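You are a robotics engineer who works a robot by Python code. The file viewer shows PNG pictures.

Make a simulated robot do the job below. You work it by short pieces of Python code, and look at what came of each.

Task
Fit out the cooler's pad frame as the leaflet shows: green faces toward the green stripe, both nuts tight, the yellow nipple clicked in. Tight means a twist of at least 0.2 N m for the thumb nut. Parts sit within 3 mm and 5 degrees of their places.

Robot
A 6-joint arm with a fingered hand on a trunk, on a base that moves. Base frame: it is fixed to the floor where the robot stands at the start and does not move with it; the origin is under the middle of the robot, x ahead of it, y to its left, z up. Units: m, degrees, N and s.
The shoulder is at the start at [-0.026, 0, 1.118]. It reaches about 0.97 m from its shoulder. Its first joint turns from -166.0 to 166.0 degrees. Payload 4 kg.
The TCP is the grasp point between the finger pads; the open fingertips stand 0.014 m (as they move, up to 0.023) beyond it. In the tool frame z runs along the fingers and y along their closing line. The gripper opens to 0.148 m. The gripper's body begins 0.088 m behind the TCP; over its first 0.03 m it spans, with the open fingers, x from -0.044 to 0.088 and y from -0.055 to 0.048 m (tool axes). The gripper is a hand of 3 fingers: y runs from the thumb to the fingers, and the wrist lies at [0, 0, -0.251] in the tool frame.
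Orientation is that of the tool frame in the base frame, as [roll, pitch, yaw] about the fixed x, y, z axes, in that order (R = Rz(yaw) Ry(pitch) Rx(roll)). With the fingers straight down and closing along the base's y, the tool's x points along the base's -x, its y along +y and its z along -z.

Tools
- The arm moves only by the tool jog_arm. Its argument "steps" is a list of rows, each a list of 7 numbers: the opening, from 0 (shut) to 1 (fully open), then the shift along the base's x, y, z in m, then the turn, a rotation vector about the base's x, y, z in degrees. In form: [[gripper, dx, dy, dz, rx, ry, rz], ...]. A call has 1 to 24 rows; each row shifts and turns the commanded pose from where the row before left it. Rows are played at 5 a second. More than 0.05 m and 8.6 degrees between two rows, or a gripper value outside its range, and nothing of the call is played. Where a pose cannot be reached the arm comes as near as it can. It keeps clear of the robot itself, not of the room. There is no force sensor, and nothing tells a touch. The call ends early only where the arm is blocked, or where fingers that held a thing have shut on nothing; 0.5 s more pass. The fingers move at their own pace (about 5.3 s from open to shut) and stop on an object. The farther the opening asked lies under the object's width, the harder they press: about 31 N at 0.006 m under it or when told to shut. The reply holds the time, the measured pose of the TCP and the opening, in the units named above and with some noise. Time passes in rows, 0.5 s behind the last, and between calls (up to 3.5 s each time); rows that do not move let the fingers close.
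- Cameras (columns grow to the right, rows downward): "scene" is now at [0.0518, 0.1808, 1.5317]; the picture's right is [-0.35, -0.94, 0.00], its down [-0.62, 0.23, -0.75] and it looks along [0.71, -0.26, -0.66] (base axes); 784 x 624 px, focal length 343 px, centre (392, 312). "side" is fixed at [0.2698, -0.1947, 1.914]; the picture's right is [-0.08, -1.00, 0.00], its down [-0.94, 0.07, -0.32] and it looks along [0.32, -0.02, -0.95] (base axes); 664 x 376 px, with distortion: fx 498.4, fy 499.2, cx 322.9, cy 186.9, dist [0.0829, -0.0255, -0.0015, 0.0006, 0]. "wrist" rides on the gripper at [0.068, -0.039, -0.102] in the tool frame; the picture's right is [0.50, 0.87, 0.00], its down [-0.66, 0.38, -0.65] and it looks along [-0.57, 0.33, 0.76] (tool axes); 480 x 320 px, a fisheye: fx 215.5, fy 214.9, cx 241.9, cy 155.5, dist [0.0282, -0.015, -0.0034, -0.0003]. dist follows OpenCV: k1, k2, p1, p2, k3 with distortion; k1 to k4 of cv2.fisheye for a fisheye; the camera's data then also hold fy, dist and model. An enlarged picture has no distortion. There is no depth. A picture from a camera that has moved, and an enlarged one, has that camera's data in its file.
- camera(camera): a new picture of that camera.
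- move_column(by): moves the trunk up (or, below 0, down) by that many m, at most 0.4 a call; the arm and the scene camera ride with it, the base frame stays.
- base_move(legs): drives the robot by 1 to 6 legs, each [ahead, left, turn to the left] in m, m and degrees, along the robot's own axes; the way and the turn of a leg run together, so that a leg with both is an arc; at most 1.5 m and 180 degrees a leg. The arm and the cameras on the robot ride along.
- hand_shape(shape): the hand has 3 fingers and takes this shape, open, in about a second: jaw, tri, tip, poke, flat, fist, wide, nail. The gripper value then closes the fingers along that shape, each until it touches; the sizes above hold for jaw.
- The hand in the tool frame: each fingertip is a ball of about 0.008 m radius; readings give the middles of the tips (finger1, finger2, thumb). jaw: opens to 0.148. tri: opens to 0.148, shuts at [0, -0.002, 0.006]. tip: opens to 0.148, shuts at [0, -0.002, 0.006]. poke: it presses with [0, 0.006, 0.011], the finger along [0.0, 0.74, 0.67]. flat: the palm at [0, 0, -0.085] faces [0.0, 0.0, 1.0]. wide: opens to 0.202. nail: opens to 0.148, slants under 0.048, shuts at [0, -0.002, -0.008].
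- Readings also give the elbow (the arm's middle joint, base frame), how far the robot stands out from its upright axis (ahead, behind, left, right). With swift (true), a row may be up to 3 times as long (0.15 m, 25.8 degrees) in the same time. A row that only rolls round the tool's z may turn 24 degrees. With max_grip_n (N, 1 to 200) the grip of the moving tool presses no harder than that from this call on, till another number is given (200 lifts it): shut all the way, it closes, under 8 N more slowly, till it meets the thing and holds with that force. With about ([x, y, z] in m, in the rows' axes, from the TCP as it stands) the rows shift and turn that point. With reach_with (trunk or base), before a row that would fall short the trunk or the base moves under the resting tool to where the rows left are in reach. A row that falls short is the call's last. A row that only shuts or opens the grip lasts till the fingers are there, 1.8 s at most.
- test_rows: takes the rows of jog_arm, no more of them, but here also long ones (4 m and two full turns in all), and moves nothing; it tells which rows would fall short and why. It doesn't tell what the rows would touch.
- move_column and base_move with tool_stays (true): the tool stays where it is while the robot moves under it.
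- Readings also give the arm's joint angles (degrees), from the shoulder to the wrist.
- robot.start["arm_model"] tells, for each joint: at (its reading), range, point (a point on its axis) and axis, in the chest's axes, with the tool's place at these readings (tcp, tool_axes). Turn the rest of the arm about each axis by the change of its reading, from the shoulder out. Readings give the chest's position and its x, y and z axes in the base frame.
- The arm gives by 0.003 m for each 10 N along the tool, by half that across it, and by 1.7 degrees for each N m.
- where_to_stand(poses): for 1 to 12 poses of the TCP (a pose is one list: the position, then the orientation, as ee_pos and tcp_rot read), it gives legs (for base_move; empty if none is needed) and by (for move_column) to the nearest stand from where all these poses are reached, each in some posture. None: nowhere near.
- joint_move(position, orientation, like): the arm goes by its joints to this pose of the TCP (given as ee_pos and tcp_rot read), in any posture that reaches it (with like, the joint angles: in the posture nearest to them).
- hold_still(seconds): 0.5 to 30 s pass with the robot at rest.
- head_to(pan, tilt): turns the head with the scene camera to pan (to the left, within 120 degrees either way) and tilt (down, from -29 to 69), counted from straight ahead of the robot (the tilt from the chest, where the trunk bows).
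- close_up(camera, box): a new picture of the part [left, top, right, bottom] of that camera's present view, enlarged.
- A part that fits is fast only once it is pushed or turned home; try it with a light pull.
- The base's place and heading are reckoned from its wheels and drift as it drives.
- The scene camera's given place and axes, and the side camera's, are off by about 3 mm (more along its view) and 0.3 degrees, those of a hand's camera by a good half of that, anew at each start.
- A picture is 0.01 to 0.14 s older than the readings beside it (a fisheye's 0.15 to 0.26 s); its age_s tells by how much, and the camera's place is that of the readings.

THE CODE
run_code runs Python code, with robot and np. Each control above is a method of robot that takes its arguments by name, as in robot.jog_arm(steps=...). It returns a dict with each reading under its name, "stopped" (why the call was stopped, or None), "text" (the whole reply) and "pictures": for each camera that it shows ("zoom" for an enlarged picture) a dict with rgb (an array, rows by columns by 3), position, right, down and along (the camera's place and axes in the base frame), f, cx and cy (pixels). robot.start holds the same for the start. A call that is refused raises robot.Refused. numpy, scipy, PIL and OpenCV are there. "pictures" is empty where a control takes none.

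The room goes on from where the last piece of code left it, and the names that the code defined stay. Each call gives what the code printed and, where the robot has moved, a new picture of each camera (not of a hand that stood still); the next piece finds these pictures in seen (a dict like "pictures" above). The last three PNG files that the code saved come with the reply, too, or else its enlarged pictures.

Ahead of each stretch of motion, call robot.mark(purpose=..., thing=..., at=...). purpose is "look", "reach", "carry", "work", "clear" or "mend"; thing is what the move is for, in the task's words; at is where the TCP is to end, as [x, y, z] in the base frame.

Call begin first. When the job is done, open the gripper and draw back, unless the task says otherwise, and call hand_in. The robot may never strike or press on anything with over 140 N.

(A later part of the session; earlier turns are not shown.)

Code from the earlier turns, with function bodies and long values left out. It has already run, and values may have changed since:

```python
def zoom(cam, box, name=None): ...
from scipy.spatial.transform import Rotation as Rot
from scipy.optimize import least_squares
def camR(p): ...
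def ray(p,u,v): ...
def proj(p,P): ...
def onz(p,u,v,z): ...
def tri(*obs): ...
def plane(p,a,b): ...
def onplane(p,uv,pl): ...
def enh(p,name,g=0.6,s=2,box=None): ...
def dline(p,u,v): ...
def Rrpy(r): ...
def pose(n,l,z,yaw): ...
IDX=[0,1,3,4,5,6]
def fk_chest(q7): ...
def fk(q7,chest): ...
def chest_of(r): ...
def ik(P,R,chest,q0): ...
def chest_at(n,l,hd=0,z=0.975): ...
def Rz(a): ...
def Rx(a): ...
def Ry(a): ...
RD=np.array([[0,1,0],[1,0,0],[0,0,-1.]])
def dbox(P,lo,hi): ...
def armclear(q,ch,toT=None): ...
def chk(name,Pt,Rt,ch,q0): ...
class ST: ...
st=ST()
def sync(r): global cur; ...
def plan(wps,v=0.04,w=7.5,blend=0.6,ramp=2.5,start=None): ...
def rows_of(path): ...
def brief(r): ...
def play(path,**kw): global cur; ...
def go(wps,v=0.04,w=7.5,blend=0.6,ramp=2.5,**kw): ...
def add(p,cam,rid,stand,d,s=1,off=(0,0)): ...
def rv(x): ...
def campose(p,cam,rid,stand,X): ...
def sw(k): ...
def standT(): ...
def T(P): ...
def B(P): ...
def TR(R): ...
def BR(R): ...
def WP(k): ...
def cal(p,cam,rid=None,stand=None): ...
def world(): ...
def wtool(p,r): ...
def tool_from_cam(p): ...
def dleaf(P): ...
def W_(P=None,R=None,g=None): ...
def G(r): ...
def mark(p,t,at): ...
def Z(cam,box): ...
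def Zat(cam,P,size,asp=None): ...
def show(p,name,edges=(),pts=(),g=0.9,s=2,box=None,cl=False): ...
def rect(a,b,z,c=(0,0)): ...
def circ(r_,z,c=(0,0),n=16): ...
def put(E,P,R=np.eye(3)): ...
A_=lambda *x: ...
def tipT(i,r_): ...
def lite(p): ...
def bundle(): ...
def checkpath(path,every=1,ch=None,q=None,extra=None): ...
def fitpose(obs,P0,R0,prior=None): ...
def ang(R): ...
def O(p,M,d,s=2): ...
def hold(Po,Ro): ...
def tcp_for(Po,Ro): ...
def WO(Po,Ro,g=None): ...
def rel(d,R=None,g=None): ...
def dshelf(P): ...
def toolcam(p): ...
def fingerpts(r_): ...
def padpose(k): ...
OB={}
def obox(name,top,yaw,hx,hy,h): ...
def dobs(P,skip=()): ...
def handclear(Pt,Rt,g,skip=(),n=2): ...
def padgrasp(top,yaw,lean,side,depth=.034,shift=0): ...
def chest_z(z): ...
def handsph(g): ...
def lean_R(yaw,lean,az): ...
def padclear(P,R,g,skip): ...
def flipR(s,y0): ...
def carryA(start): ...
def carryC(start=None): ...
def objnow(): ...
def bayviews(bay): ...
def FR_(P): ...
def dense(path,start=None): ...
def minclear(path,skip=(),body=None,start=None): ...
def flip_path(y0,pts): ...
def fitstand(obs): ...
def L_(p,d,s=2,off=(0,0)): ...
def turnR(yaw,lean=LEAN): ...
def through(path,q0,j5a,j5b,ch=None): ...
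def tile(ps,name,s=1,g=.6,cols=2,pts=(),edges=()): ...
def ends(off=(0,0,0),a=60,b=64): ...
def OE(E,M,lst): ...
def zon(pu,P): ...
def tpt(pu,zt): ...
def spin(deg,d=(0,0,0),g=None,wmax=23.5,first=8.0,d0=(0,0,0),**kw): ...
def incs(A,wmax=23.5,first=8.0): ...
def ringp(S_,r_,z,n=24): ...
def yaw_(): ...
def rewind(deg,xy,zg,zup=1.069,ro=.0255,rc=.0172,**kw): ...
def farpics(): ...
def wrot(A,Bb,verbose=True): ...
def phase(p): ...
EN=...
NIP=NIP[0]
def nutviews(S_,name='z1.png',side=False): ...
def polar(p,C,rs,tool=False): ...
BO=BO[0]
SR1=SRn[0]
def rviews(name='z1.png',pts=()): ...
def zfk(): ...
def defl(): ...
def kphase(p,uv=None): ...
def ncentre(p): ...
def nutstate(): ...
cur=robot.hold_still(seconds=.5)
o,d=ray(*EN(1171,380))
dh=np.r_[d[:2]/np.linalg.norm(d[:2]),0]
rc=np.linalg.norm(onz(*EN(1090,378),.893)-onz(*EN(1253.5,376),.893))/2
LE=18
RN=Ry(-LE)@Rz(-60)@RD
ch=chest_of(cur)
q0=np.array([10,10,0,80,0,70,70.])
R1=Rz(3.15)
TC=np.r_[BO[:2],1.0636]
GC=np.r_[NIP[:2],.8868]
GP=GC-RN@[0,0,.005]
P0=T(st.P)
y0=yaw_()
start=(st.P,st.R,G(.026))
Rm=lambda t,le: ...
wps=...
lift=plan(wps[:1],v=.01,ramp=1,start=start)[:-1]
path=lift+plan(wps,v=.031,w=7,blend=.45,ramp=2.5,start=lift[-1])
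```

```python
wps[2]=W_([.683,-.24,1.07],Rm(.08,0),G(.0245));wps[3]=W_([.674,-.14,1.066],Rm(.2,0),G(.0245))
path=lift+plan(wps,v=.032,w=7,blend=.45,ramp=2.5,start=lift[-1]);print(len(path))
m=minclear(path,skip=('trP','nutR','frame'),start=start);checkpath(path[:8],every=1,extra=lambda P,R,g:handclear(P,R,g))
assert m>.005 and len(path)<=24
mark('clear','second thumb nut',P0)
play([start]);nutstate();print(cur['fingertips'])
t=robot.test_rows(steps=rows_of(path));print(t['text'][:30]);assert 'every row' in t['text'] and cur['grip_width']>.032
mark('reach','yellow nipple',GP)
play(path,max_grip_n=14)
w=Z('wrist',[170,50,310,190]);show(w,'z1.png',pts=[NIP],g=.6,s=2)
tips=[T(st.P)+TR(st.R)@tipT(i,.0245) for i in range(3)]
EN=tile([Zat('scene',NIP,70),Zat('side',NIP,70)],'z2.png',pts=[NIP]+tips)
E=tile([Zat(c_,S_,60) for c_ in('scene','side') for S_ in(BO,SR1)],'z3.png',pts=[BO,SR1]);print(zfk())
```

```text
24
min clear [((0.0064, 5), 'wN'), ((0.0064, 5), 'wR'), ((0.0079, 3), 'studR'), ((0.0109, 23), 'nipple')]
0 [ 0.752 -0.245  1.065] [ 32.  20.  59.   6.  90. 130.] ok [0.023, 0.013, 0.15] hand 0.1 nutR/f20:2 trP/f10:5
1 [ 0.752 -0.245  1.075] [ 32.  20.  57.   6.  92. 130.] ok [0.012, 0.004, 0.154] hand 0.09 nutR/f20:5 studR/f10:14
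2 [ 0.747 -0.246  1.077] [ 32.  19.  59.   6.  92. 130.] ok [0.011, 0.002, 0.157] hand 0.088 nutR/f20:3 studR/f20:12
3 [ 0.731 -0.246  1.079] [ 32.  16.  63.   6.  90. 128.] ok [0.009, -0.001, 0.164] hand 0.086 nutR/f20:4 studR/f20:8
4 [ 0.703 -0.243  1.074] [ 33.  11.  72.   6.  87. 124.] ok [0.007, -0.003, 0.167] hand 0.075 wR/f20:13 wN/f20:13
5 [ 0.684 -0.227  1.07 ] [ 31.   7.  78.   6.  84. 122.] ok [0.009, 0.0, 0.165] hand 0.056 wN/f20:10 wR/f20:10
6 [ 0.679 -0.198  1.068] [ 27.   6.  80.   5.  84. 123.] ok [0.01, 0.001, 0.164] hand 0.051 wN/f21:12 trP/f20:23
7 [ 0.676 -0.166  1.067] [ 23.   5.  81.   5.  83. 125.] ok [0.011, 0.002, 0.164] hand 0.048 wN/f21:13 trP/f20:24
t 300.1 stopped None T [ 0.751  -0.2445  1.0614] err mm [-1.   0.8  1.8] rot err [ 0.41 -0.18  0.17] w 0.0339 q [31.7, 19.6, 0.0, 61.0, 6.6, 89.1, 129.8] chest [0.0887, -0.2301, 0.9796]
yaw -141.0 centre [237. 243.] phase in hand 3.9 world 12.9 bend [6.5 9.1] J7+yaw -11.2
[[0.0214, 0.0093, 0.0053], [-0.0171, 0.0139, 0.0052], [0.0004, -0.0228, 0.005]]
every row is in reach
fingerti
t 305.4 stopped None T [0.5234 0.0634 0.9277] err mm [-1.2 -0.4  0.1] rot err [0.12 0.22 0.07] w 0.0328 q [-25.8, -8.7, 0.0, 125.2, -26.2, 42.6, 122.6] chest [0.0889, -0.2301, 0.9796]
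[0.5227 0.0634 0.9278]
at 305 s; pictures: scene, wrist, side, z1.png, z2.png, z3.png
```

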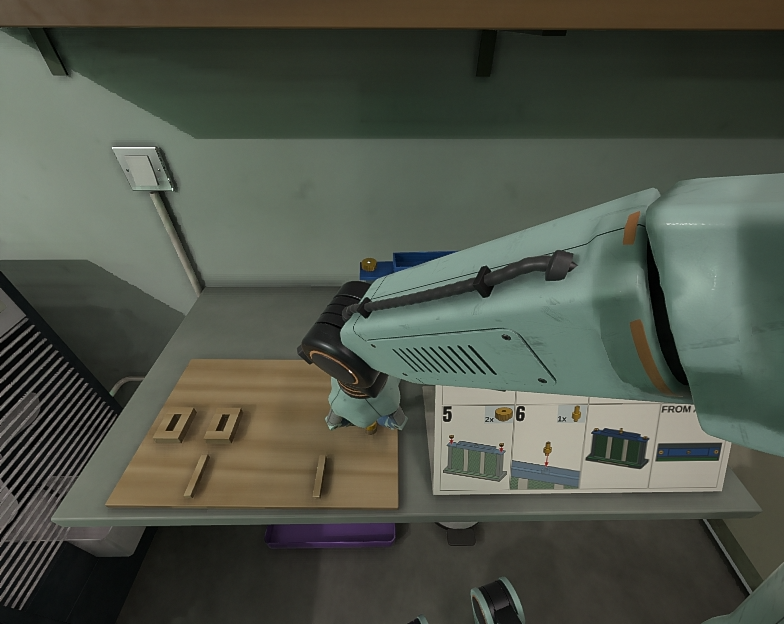

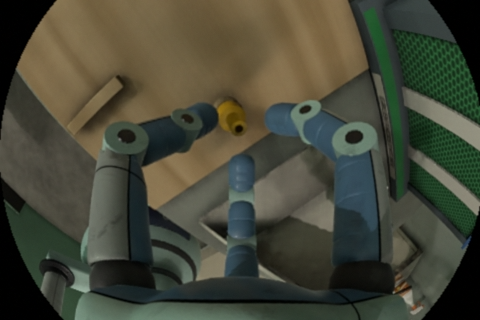

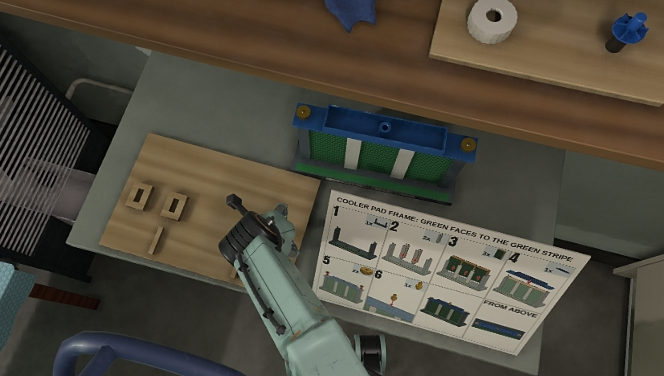

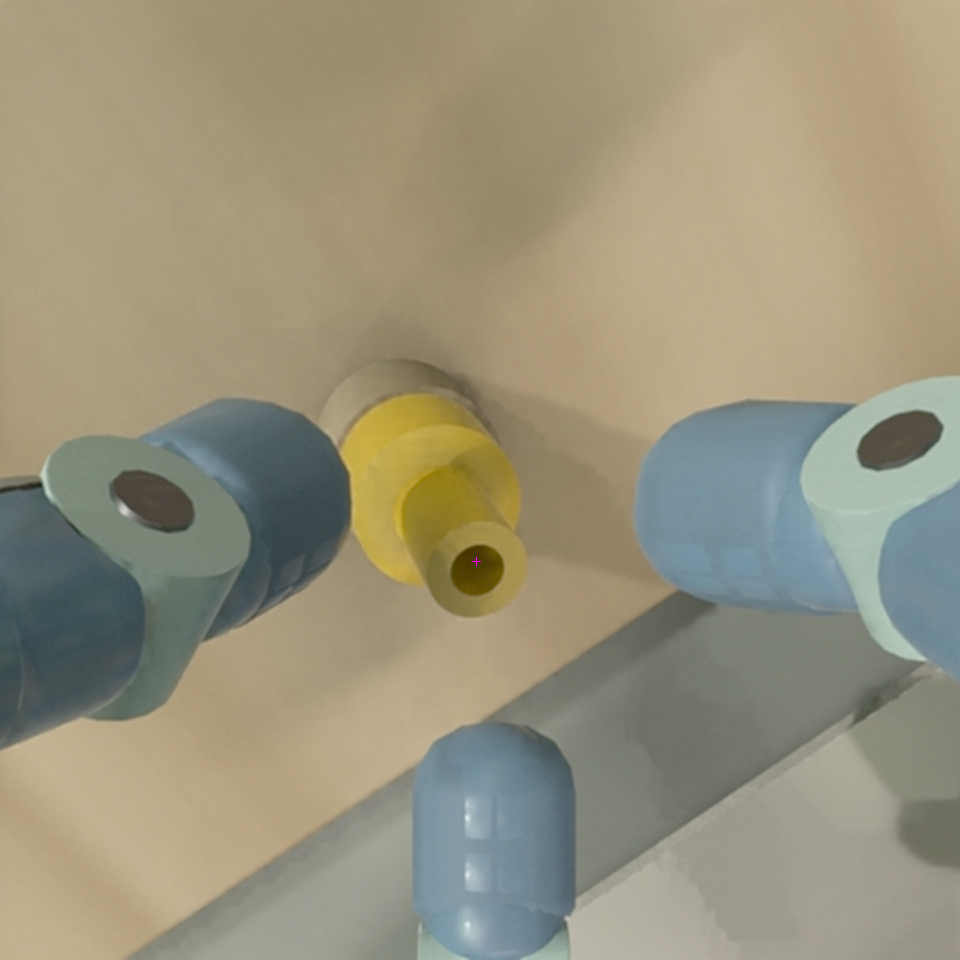

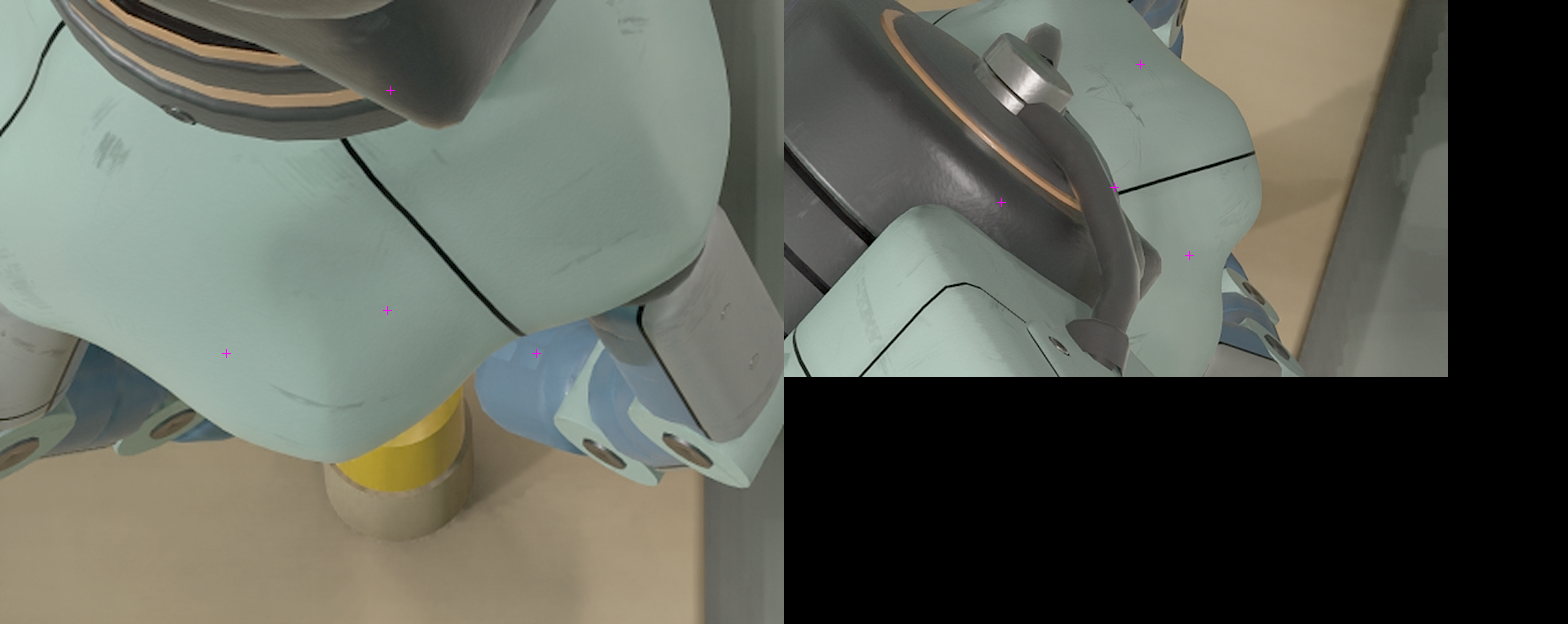

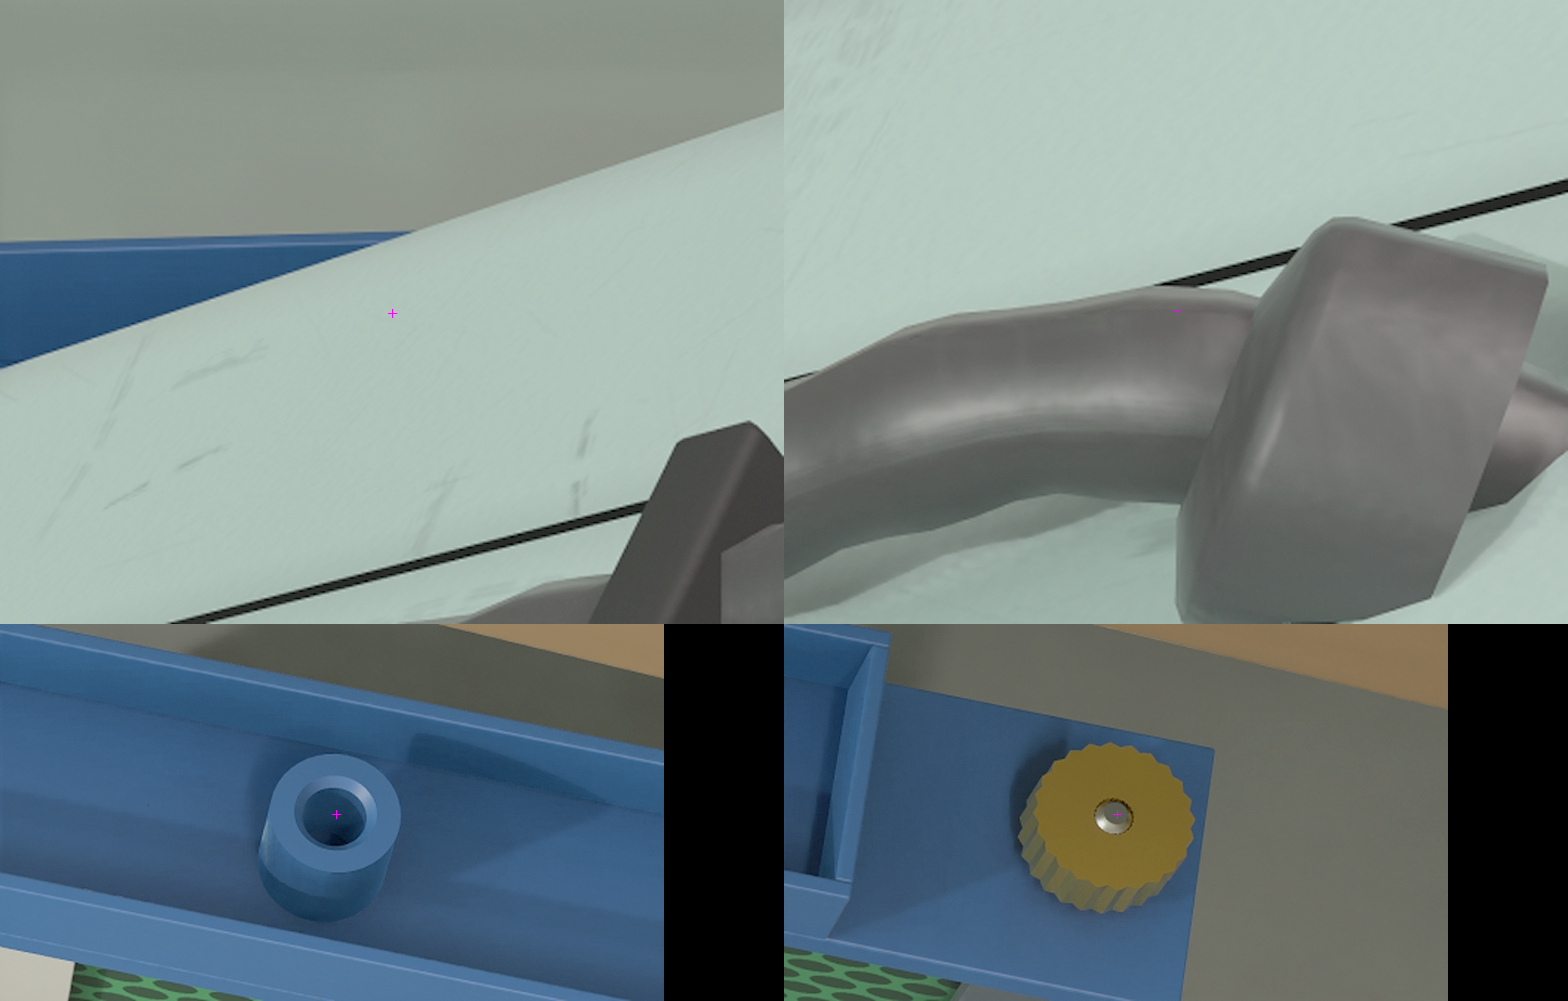

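```python
def wpt(pu,z):
    """world point of a hand-camera pixel on the level z, by the commanded pose"""
    o,d=ray(toolcam(pu[0]),pu[1],pu[2]);o=T(st.P)+TR(st.R)@(o-[-.0002,.0009,0]);d=TR(st.R)@d;return o+d*(z-o[2])/d[2]
e=wpt((w,477/2,570/2),NIP[2])-NIP;print(e);assert np.linalg.norm(e)<.003
e[:2]=(e[:2]+(T(st.P)-zfk())[:2])/2;print(e)
go([W_(GP+e,RN,G(.0235))],v=.009,ramp=2)
w=Z('wrist',[185,90,300,205]);show(w,'z1.png',g=.6,s=2);print(zfk(),T(st.P))
c=Zat('scene',GC,70);show(c,'z2.png',g=.6,s=1.3,pts=[T(st.P)+TR(st.R)@tipT(i,.0235) for i in range(3)])
```

```text
[ 0.0013 -0.      0.    ]
[0.0016 0.0002 0.    ]
t 307.0 stopped None T [0.5263 0.0642 0.8926] err mm [0.1 0.1 1. ] rot err [0.07 0.3  0.07] w 0.0316 q [-25.0, -5.0, 0.0, 127.9, -29.4, 36.7, 126.4] chest [0.089, -0.2301, 0.9796]
[0.5248 0.0639 0.8913] [0.5262 0.064  0.8916]
at 307 s; pictures: scene, wrist, side, z1.png, z2.png
```

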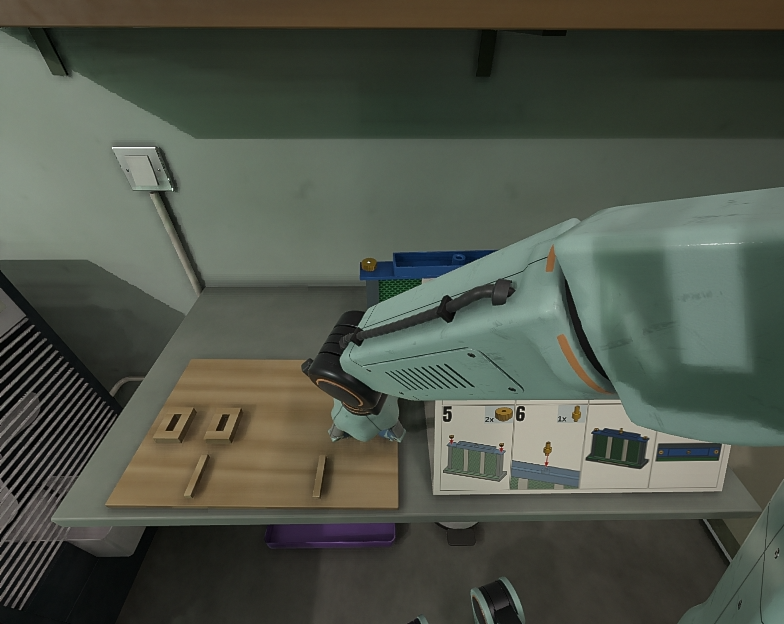

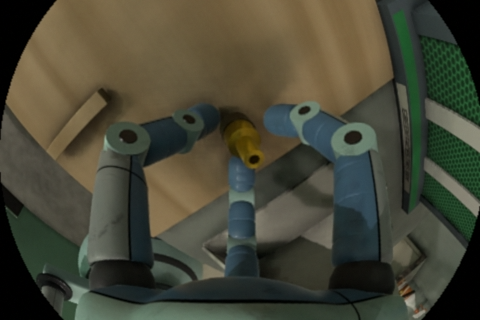

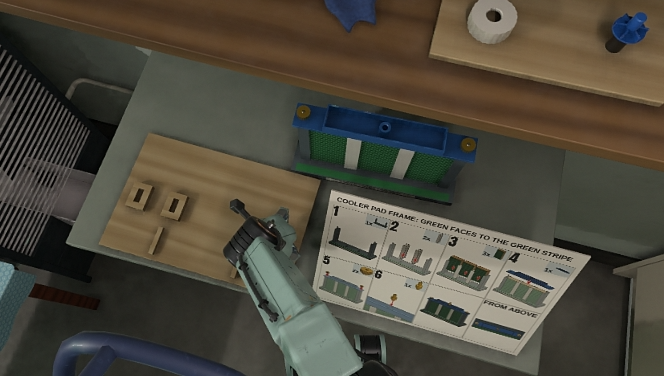

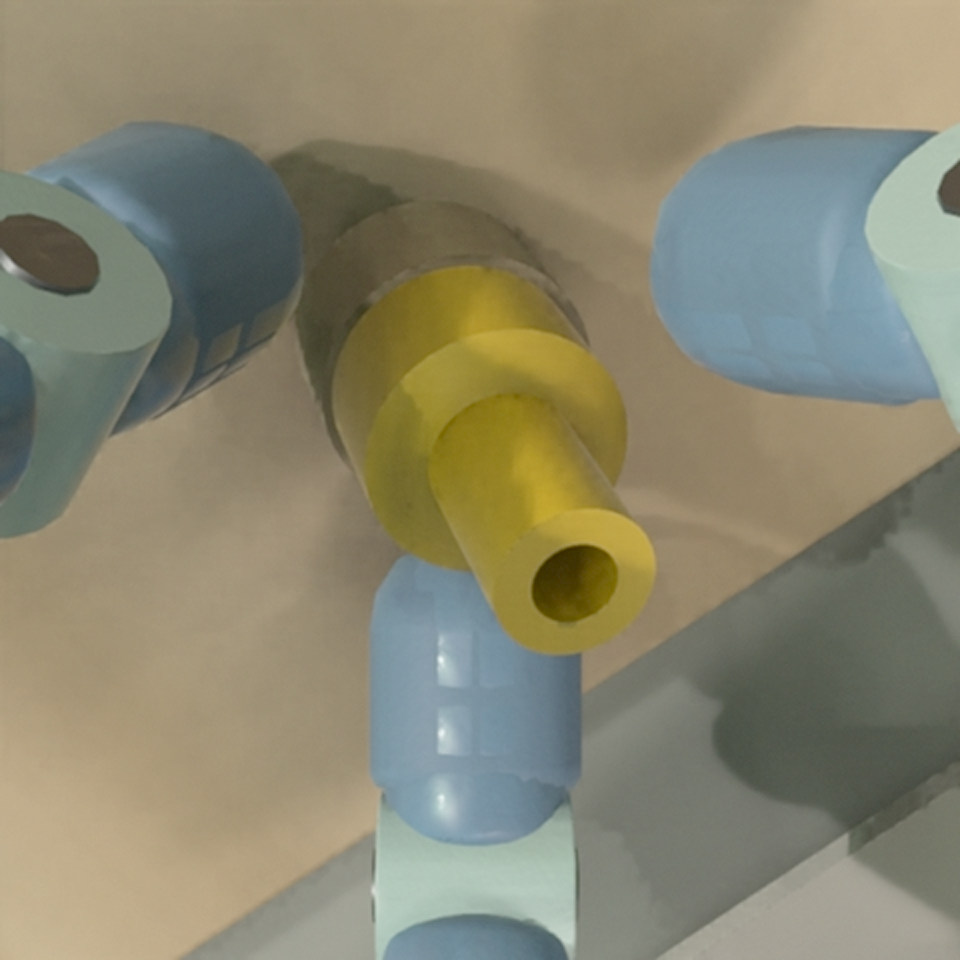

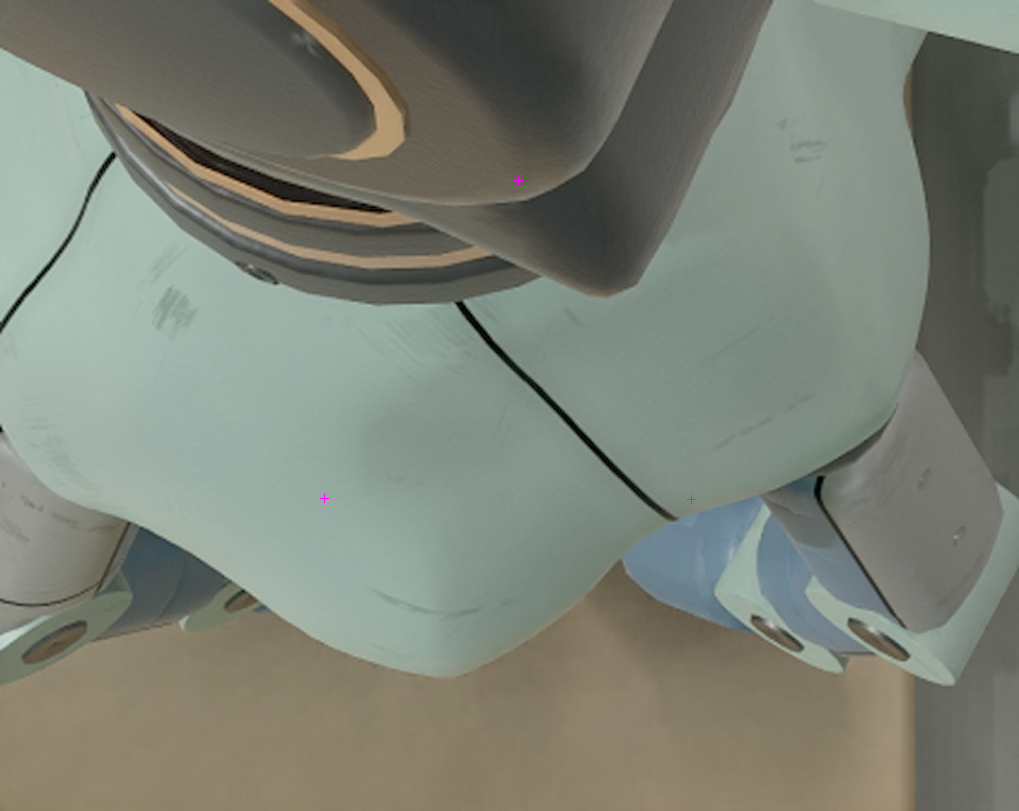

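```python
w_open=w;print(wpt((w,574.5/2,583/2),NIP[2])-NIP,wpt((w,497/2,449/2),.8931)-NIP)
play([(st.P,st.R,G(.0144))]*2,max_grip_n=14);print(cur['fingertips'])
w=Z('wrist',[185,90,300,205]);show(w,'z1.png',g=.6,s=2)
```

```text
[ 0.001  -0.0001  0.    ] [ 0.0013  0.0005 -0.0177]
t 308.4 stopped None T [0.5263 0.0642 0.8927] err mm [0.1 0.2 1.1] rot err [0.12 0.22 0.07] w 0.0178 q [-25.0, -5.0, 0.0, 127.9, -29.4, 36.7, 126.4] chest [0.0889, -0.2301, 0.9796]
[[0.0123, 0.0066, 0.005], [-0.0152, 0.0091, 0.0048], [-0.0002, -0.0155, 0.0059]]
at 308 s; pictures: scene, wrist, side, z1.png
```

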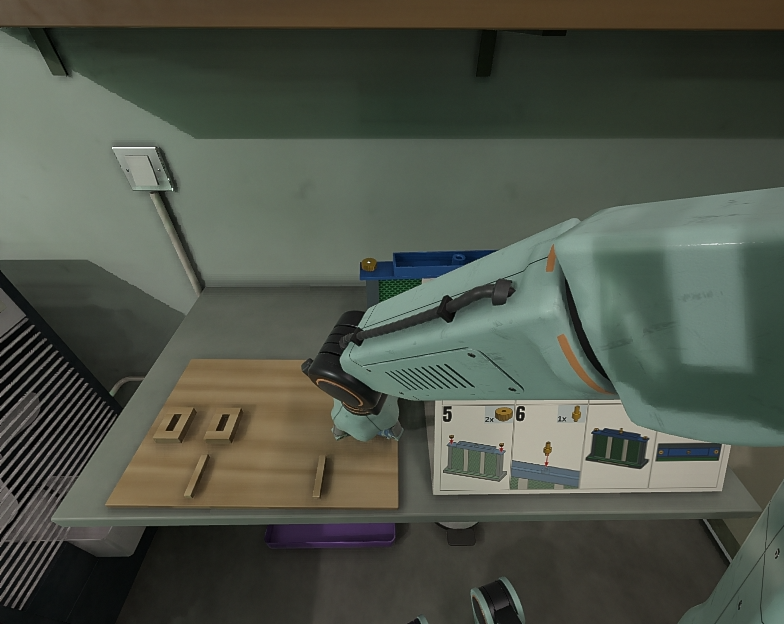

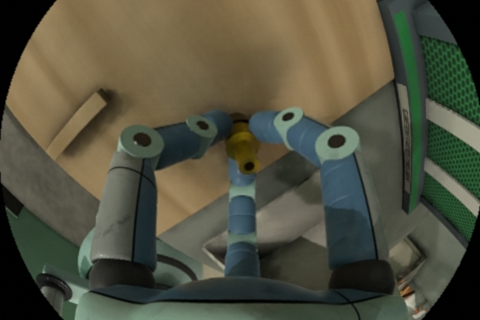

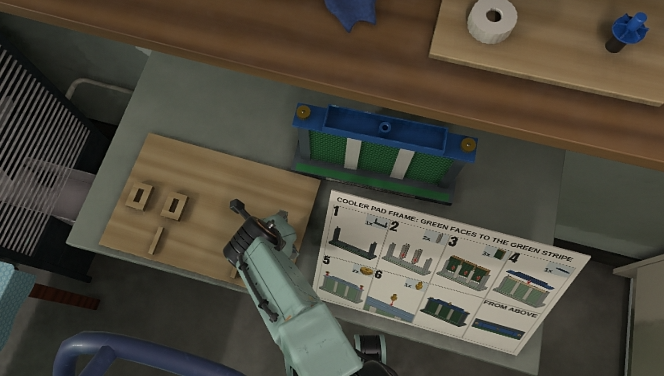

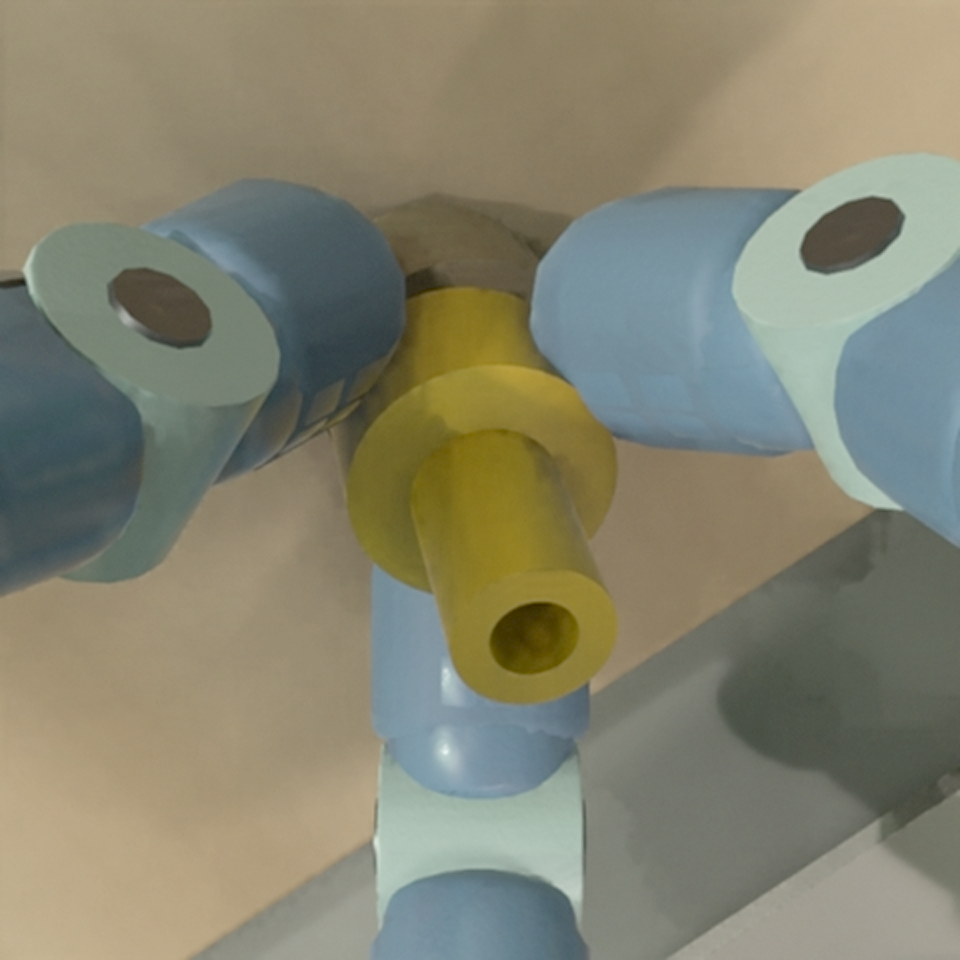

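```python
def nipfit(p,pts,s=2,x0=None,prior=None):
    """pts: {(radius,height over collar bottom):[pixels on that rim]} -> collar-bottom centre and axis, tool frame"""
    tc=toolcam(p);c0=np.array([0,0,.011]) if x0 is None else x0[0];a0=np.array([0,0,-1.]) if x0 is None else x0[1]
    def f(x):
        c=c0+x[:3];a=a0+[x[3],x[4],0];a=a/np.linalg.norm(a);res=[]
        for (r_,h),uvs in pts.items():
            for u,v in uvs:
                X_=onplane(tc,((u+.5)/s,(v+.5)/s),(c+a*h,a));res.append((np.linalg.norm(X_-c-a*h)-r_)*1000)
        if prior: res+=list(x[:3]/prior*.1)
        return res
    r=least_squares(f,np.zeros(5),x_scale=[.001]*3+[.05]*2);a=a0+[r.x[3],r.x[4],0];print('res',np.round(r.fun,2));return c0+r.x[:3],a/np.linalg.norm(a)
Rt=TR(st.R);x0=(Rt.T@(np.r_[NIP[:2],.8812]-T(st.P)),Rt.T@[0,0,1.]);print(x0)
TUBE=.0055
fo=nipfit(w_open,{(TUBE,.0296):[(655,565),(586,508),(494,598),(558,655),(628,625),(520,537)],(.010,.012):[(627,428),(515,329),(367,470),(450,567),(400,380),(590,355),(390,532)],(.010,0):[(470,266),(332,400),(370,310),(540,290)]},x0=x0,prior=.002)
fc=nipfit(w,{(TUBE,.0296):[(617,624),(545,569),(452,648),(522,704),(592,678),(478,595)],(.010,.012):[(618,465),(495,365),(347,492),(425,587),(390,402),(585,398),(365,545)],(.010,0):[(460,288),(410,299),(525,299)]},x0=fo,prior=.002)
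for c,a in(fo,fc): print(T(st.P)+Rt@c,Rt@a,np.degrees(np.arccos((Rt@a)[2])),np.degrees(np.arccos(-a[2])))
for t in cur['fingertips']:
    d=np.array(t)+[-.0002,.0009,0]-fc[0];print('tip height',round(d@fc[1]*1000,1),'radius',round(np.linalg.norm(np.cross(d,fc[1]))*1000,1))
```

```text
(array([-0.0029, -0.0015,  0.0098]), array([ 0.2676,  0.1545, -0.9511]))
res [ 0.02  0.05 -0.02  0.2   0.11  0.07 -0.07  0.06 -0.09 -0.17  0.21 -0.09 -0.15 -0.04  0.04 -0.1  -0.09  0.02  0.09  0.05]
res [-0.03  0.04 -0.09  0.14  0.17 -0.01 -0.03  0.1   0.06 -0.21  0.36 -0.15 -0.16 -0.17 -0.11 -0.03 -0.01  0.   -0.1 ]
[0.5276 0.0626 0.8806] [-0.0048 -0.0087  1.    ] 0.5687206894533071 17.729496423810488
[0.527  0.0624 0.8824] [-0.1216 -0.0275  0.9922] 7.159981266748963 11.12481096743853
tip height 6.9 radius 15.4
tip height 3.3 radius 16.2
tip height 1.5 radius 15.3
at 308 s; pictures: none, as the robot has not moved
```

```python
mark('carry','yellow nipple',[BO[0],BO[1],1.075])
go([rel([-.0012,-.0002,.012]),rel([-.001,0,.035])],v=.006,ramp=2,blend=.4);print(cur['fingertips'])
w=Z('wrist',[185,90,300,205]);show(w,'z1.png',g=.6,s=2)
```

```text
t 310.5 stopped None T [0.5249 0.064  0.9277] err mm [-0.3 -0.1  1.1] rot err [0.12 0.22 0.07] w 0.0174 q [-25.6, -8.4, 0.0, 125.0, -26.1, 42.5, 122.5] chest [0.0889, -0.2301, 0.9796]
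[[0.0123, 0.0066, 0.005], [-0.0152, 0.0091, 0.0048], [-0.0002, -0.0155, 0.0059]]
at 310 s; pictures: scene, wrist, side, z1.png
```

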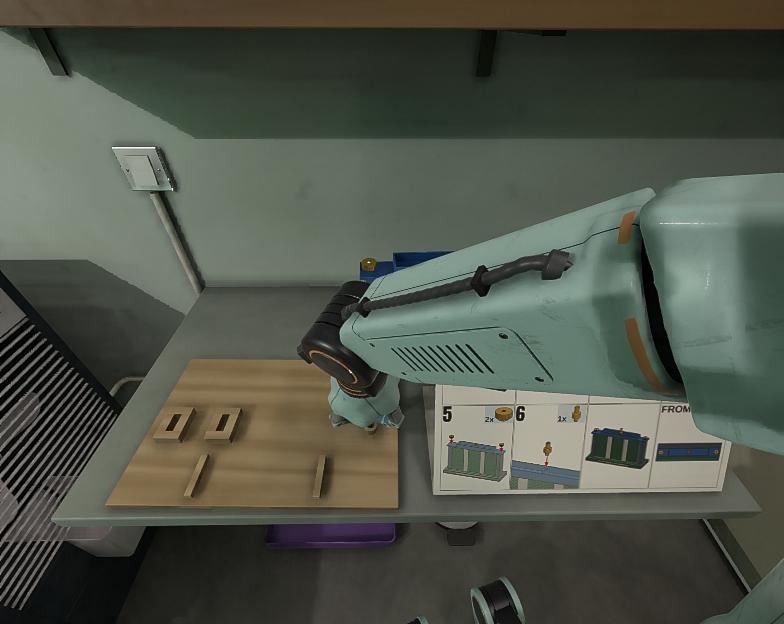

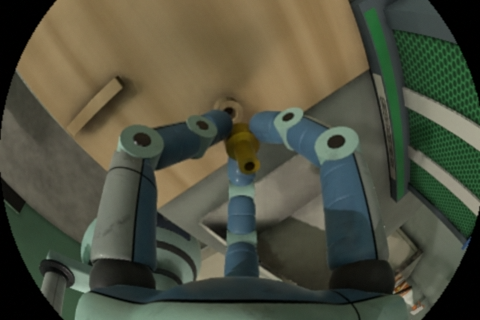

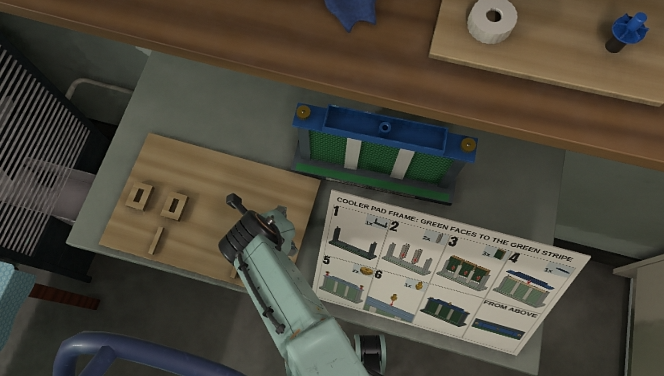

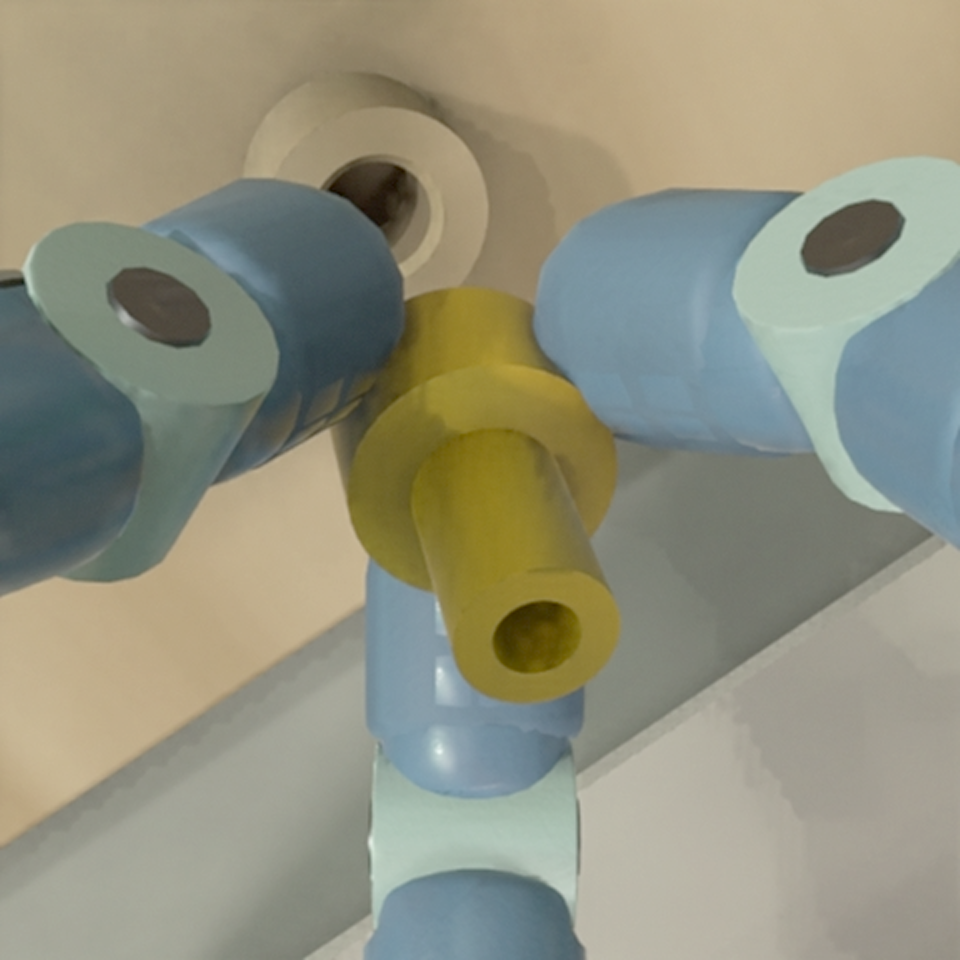

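```python
fc=nipfit(w,{(TUBE,.0296):[(620,623),(548,568),(454,647),(525,703),(595,677),(480,594)],(.010,.012):[(619,465),(496,365),(348,492),(426,587),(391,402),(586,398),(366,545)],(.010,0):[(460,288),(410,299),(525,299)]},x0=fc,prior=.002)
def nipobj(fc):
    Rt=TR(st.R);a=Rt@fc[1];c=T(st.P)+Rt@(fc[0]-[-.0002,.0009,0]);ax=np.cross([0,0,1.],a);return c,Rot.from_rotvec(ax/np.linalg.norm(ax)*np.arccos(a[2])).as_matrix()
Po,Ro=nipobj(fc);hold(Po,Ro);print(Po,Ro[:,2])
NPTS=np.array([(r_*np.cos(a),r_*np.sin(a),z) for r_,z in[(.0045,-.013),(.01,0)] for a in np.linspace(0,2*np.pi,16,endpoint=False)])
H=np.r_[BO[:2],1.069]+Ro@[0,0,.012];print(H)
wps=[WO([.575,.085,1.0],Ro),WO([.655,.07,1.066],Ro),WO([.70,-.01,1.081],Ro),WO(H,Ro)]
path=plan(wps,v=.026,w=7,blend=.7,ramp=4);print(len(path))
m=minclear(path,skip=('nipple','collar'),body=NPTS);checkpath(path,every=1,extra=lambda P,R,g:handclear(P,R,g,skip=('nipple','collar')))
```

```text
res [ 0.01  0.03 -0.06  0.11  0.2   0.02 -0.02  0.06  0.06 -0.23  0.35 -0.18 -0.17 -0.16 -0.09 -0.05  0.    0.   -0.  ]
[0.5257 0.0633 0.9174] [-0.1162 -0.0272  0.9929]
[ 0.7392 -0.0886  1.0809]
19
min clear [((0.0019, 16), 'held-boss'), ((0.0039, 14), 'held-wN'), ((0.0086, 17), 'boss'), ((0.0106, 15), 'wN')]
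0 [0.527 0.065 0.929] [-26.  -8. 124. -26.  43. 123.] ok [0.207, 0.242, 0.105] hand 0.039 leaf/f12:41 tray/f10:43
1 [0.532 0.067 0.938] [-25.  -8. 123. -26.  44. 121.] ok [0.197, 0.234, 0.106] hand 0.041 leaf/f12:43 tray/f10:52
2 [0.54  0.07  0.951] [-25.  -8. 120. -24.  47. 119.] ok [0.181, 0.222, 0.108] hand 0.044 leaf/f12:46 tray/f10:65
3 [0.551 0.075 0.97 ] [-25.  -8. 116. -23.  50. 117.] ok [0.16, 0.205, 0.112] hand 0.049 leaf/f12:51 tray/f10:84
4 [0.564 0.081 0.991] [-24.  -7. 111. -21.  53. 114.] ok [0.135, 0.186, 0.12] hand 0.054 leaf/f12:57 trP/f02:101
5 [0.579 0.083 1.011] [-23.  -6. 107. -20.  56. 112.] ok [0.11, 0.167, 0.129] hand 0.055 leaf/f12:59 trP/f02:87
6 [0.598 0.081 1.028] [-21.  -5. 102. -18.  59. 108.] ok [0.086, 0.146, 0.136] hand 0.052 leaf/f12:58 trP/f01:72
7 [0.617 0.078 1.044] [-19.  -3.  98. -17.  61. 104.] ok [0.062, 0.125, 0.144] hand 0.05 trP/f01:55 leaf/f12:56
8 [0.636 0.074 1.06 ] [-16.  -2.  93. -15.  64. 101.] ok [0.039, 0.106, 0.155] hand 0.053 trP/f01:45 frame/f00:49
9 [0.654 0.064 1.073] [-14.  -1.  89. -14.  65.  98.] ok [0.022, 0.088, 0.164] hand 0.055 trP/f00:38 nutL/f01:41
10 [0.668 0.047 1.079] [-11.  -0.  87. -12.  66.  94.] ok [0.014, 0.075, 0.166] hand 0.05 wN/f00:29 wL/f00:29
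11 [0.68  0.025 1.084] [ -7.  -0.  86. -10.  66.  89.] ok [0.01, 0.063, 0.167] hand 0.046 wN/f00:15 wL/f00:15
12 [0.693 0.003 1.088] [-3.  0. 85. -8. 66. 85.] ok [0.007, 0.051, 0.166] hand 0.048 wN/f00:15 wL/f20:20
13 [ 0.705 -0.02   1.09 ] [ 1.  1. 84. -6. 66. 81.] ok [0.004, 0.039, 0.166] hand 0.054 wN/f20:14 wL/f20:27
14 [ 0.716 -0.043  1.09 ] [ 5.  1. 83. -4. 66. 77.] ok [0.003, 0.027, 0.167] hand 0.063 wN/f20:11 boss/f10:25
15 [ 0.726 -0.062  1.09 ] [ 8.  2. 82. -3. 66. 73.] ok [0.002, 0.017, 0.168] hand 0.071 boss/f10:11 wN/f10:11
16 [ 0.733 -0.077  1.09 ] [10.  3. 82. -1. 66. 71.] ok [0.001, 0.01, 0.169] hand 0.077 boss/f10:9 wN/f10:13
17 [ 0.737 -0.085  1.09 ] [11.  3. 81. -1. 66. 70.] ok [0.001, 0.005, 0.17] hand 0.08 boss/f10:9 wN/f10:15
18 [ 0.739 -0.088  1.09 ] [12.  3. 81. -0. 66. 69.] ok [0.002, 0.004, 0.17] hand 0.079 boss/f10:9 wN/f10:15
at 310 s; pictures: none, as the robot has not moved
```

```python
Rh=Ry(-1)@Ro;H=np.r_[BO[:2],1.0698]+Rh@[0,0,.012]
wps=[WO([.575,.085,1.0],Ro),WO([.655,.07,1.068],Rh),WO([.70,-.01,1.082],Rh),WO(H,Rh)]
path=plan(wps,v=.026,w=7,blend=.7,ramp=4)
m=minclear(path,skip=('nipple','collar'),body=NPTS);checkpath(path[-4:])
t=robot.test_rows(steps=rows_of(path));print(t['text'][:30]);assert 'every row' in t['text'] and m>.002
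play(path)
def bviews(name='z1.png',pts=()):
    return tile([Zat('scene',BO+[0,0,.012],57),Z('wrist',[185,85,300,200])],name,g=.6,s=1.3,pts=pts)
Po,Ro=objnow();E=bviews(pts=[BO,Po+Ro@[0,0,.0296],Po]);print(zfk(),T(st.P),cur['fingertips'])
```

```text
min clear [((0.0026, 17), 'held-boss'), ((0.0048, 14), 'held-wN'), ((0.0093, 17), 'boss'), ((0.0114, 15), 'wN')]
0 [ 0.726 -0.062  1.091] [ 8.  1. 83. -3. 65. 74.] ok [0.004, 0.021, 0.167] hand 0.07 
1 [ 0.733 -0.077  1.091] [10.  2. 83. -2. 65. 71.] ok [0.002, 0.014, 0.168] hand 0.075 
2 [ 0.737 -0.085  1.091] [11.  2. 82. -1. 65. 70.] ok [0.002, 0.009, 0.169] hand 0.079 
3 [ 0.738 -0.088  1.091] [12.  2. 82. -1. 65. 69.] ok [0.002, 0.008, 0.169] hand 0.08 
every row is in reach
fingerti
t 314.6 stopped None T [ 0.7368 -0.0871  1.0906] err mm [-1.6  0.7 -0.3] rot err [0.05 0.24 0.21] w 0.0181 q [11.5, 2.5, 0.0, 82.0, -0.6, 65.4, 69.2] chest [0.089, -0.2301, 0.9796]
[ 0.7371 -0.0866  1.0899] [ 0.7383 -0.0878  1.0909] [[0.0114, 0.0076, 0.0045], [-0.0152, 0.0091, 0.0048], [-0.0002, -0.0155, 0.0059]]
at 315 s; pictures: scene, wrist, side
```

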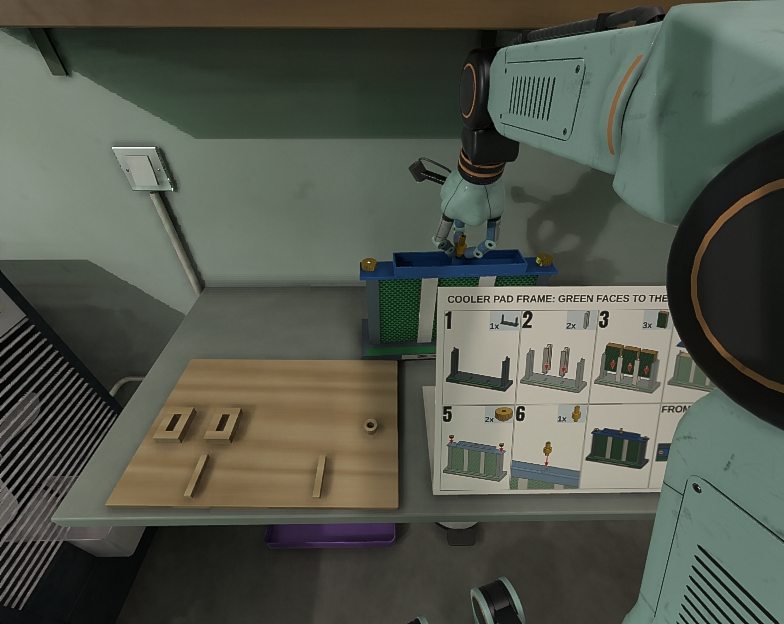

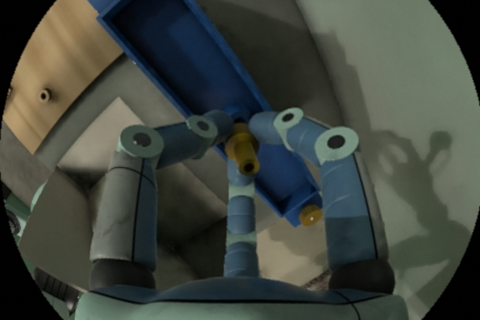

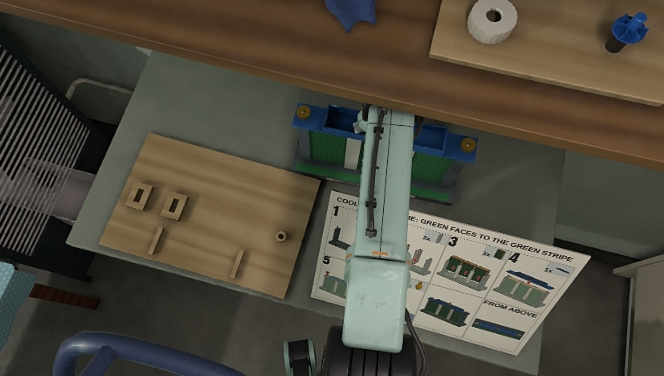

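```python
def bviews(pts=()):
    c=Zat('scene',BO+[0,0,.012],57);w=Z('wrist',[185,90,300,205])
    show(c,'z1.png',pts=pts,g=.55,s=2,box=(120,60,680,560));show(w,'z2.png',g=.5,s=2);return c,w
c,w=bviews(pts=[BO,Po+Ro@[0,0,.0296],Po])
wz=Z('scene',[440,0,600,127]);show(wz,'z3.png',g=.5,s=1)
```

```text
at 315 s; pictures: z1.png, z2.png, z3.png
```

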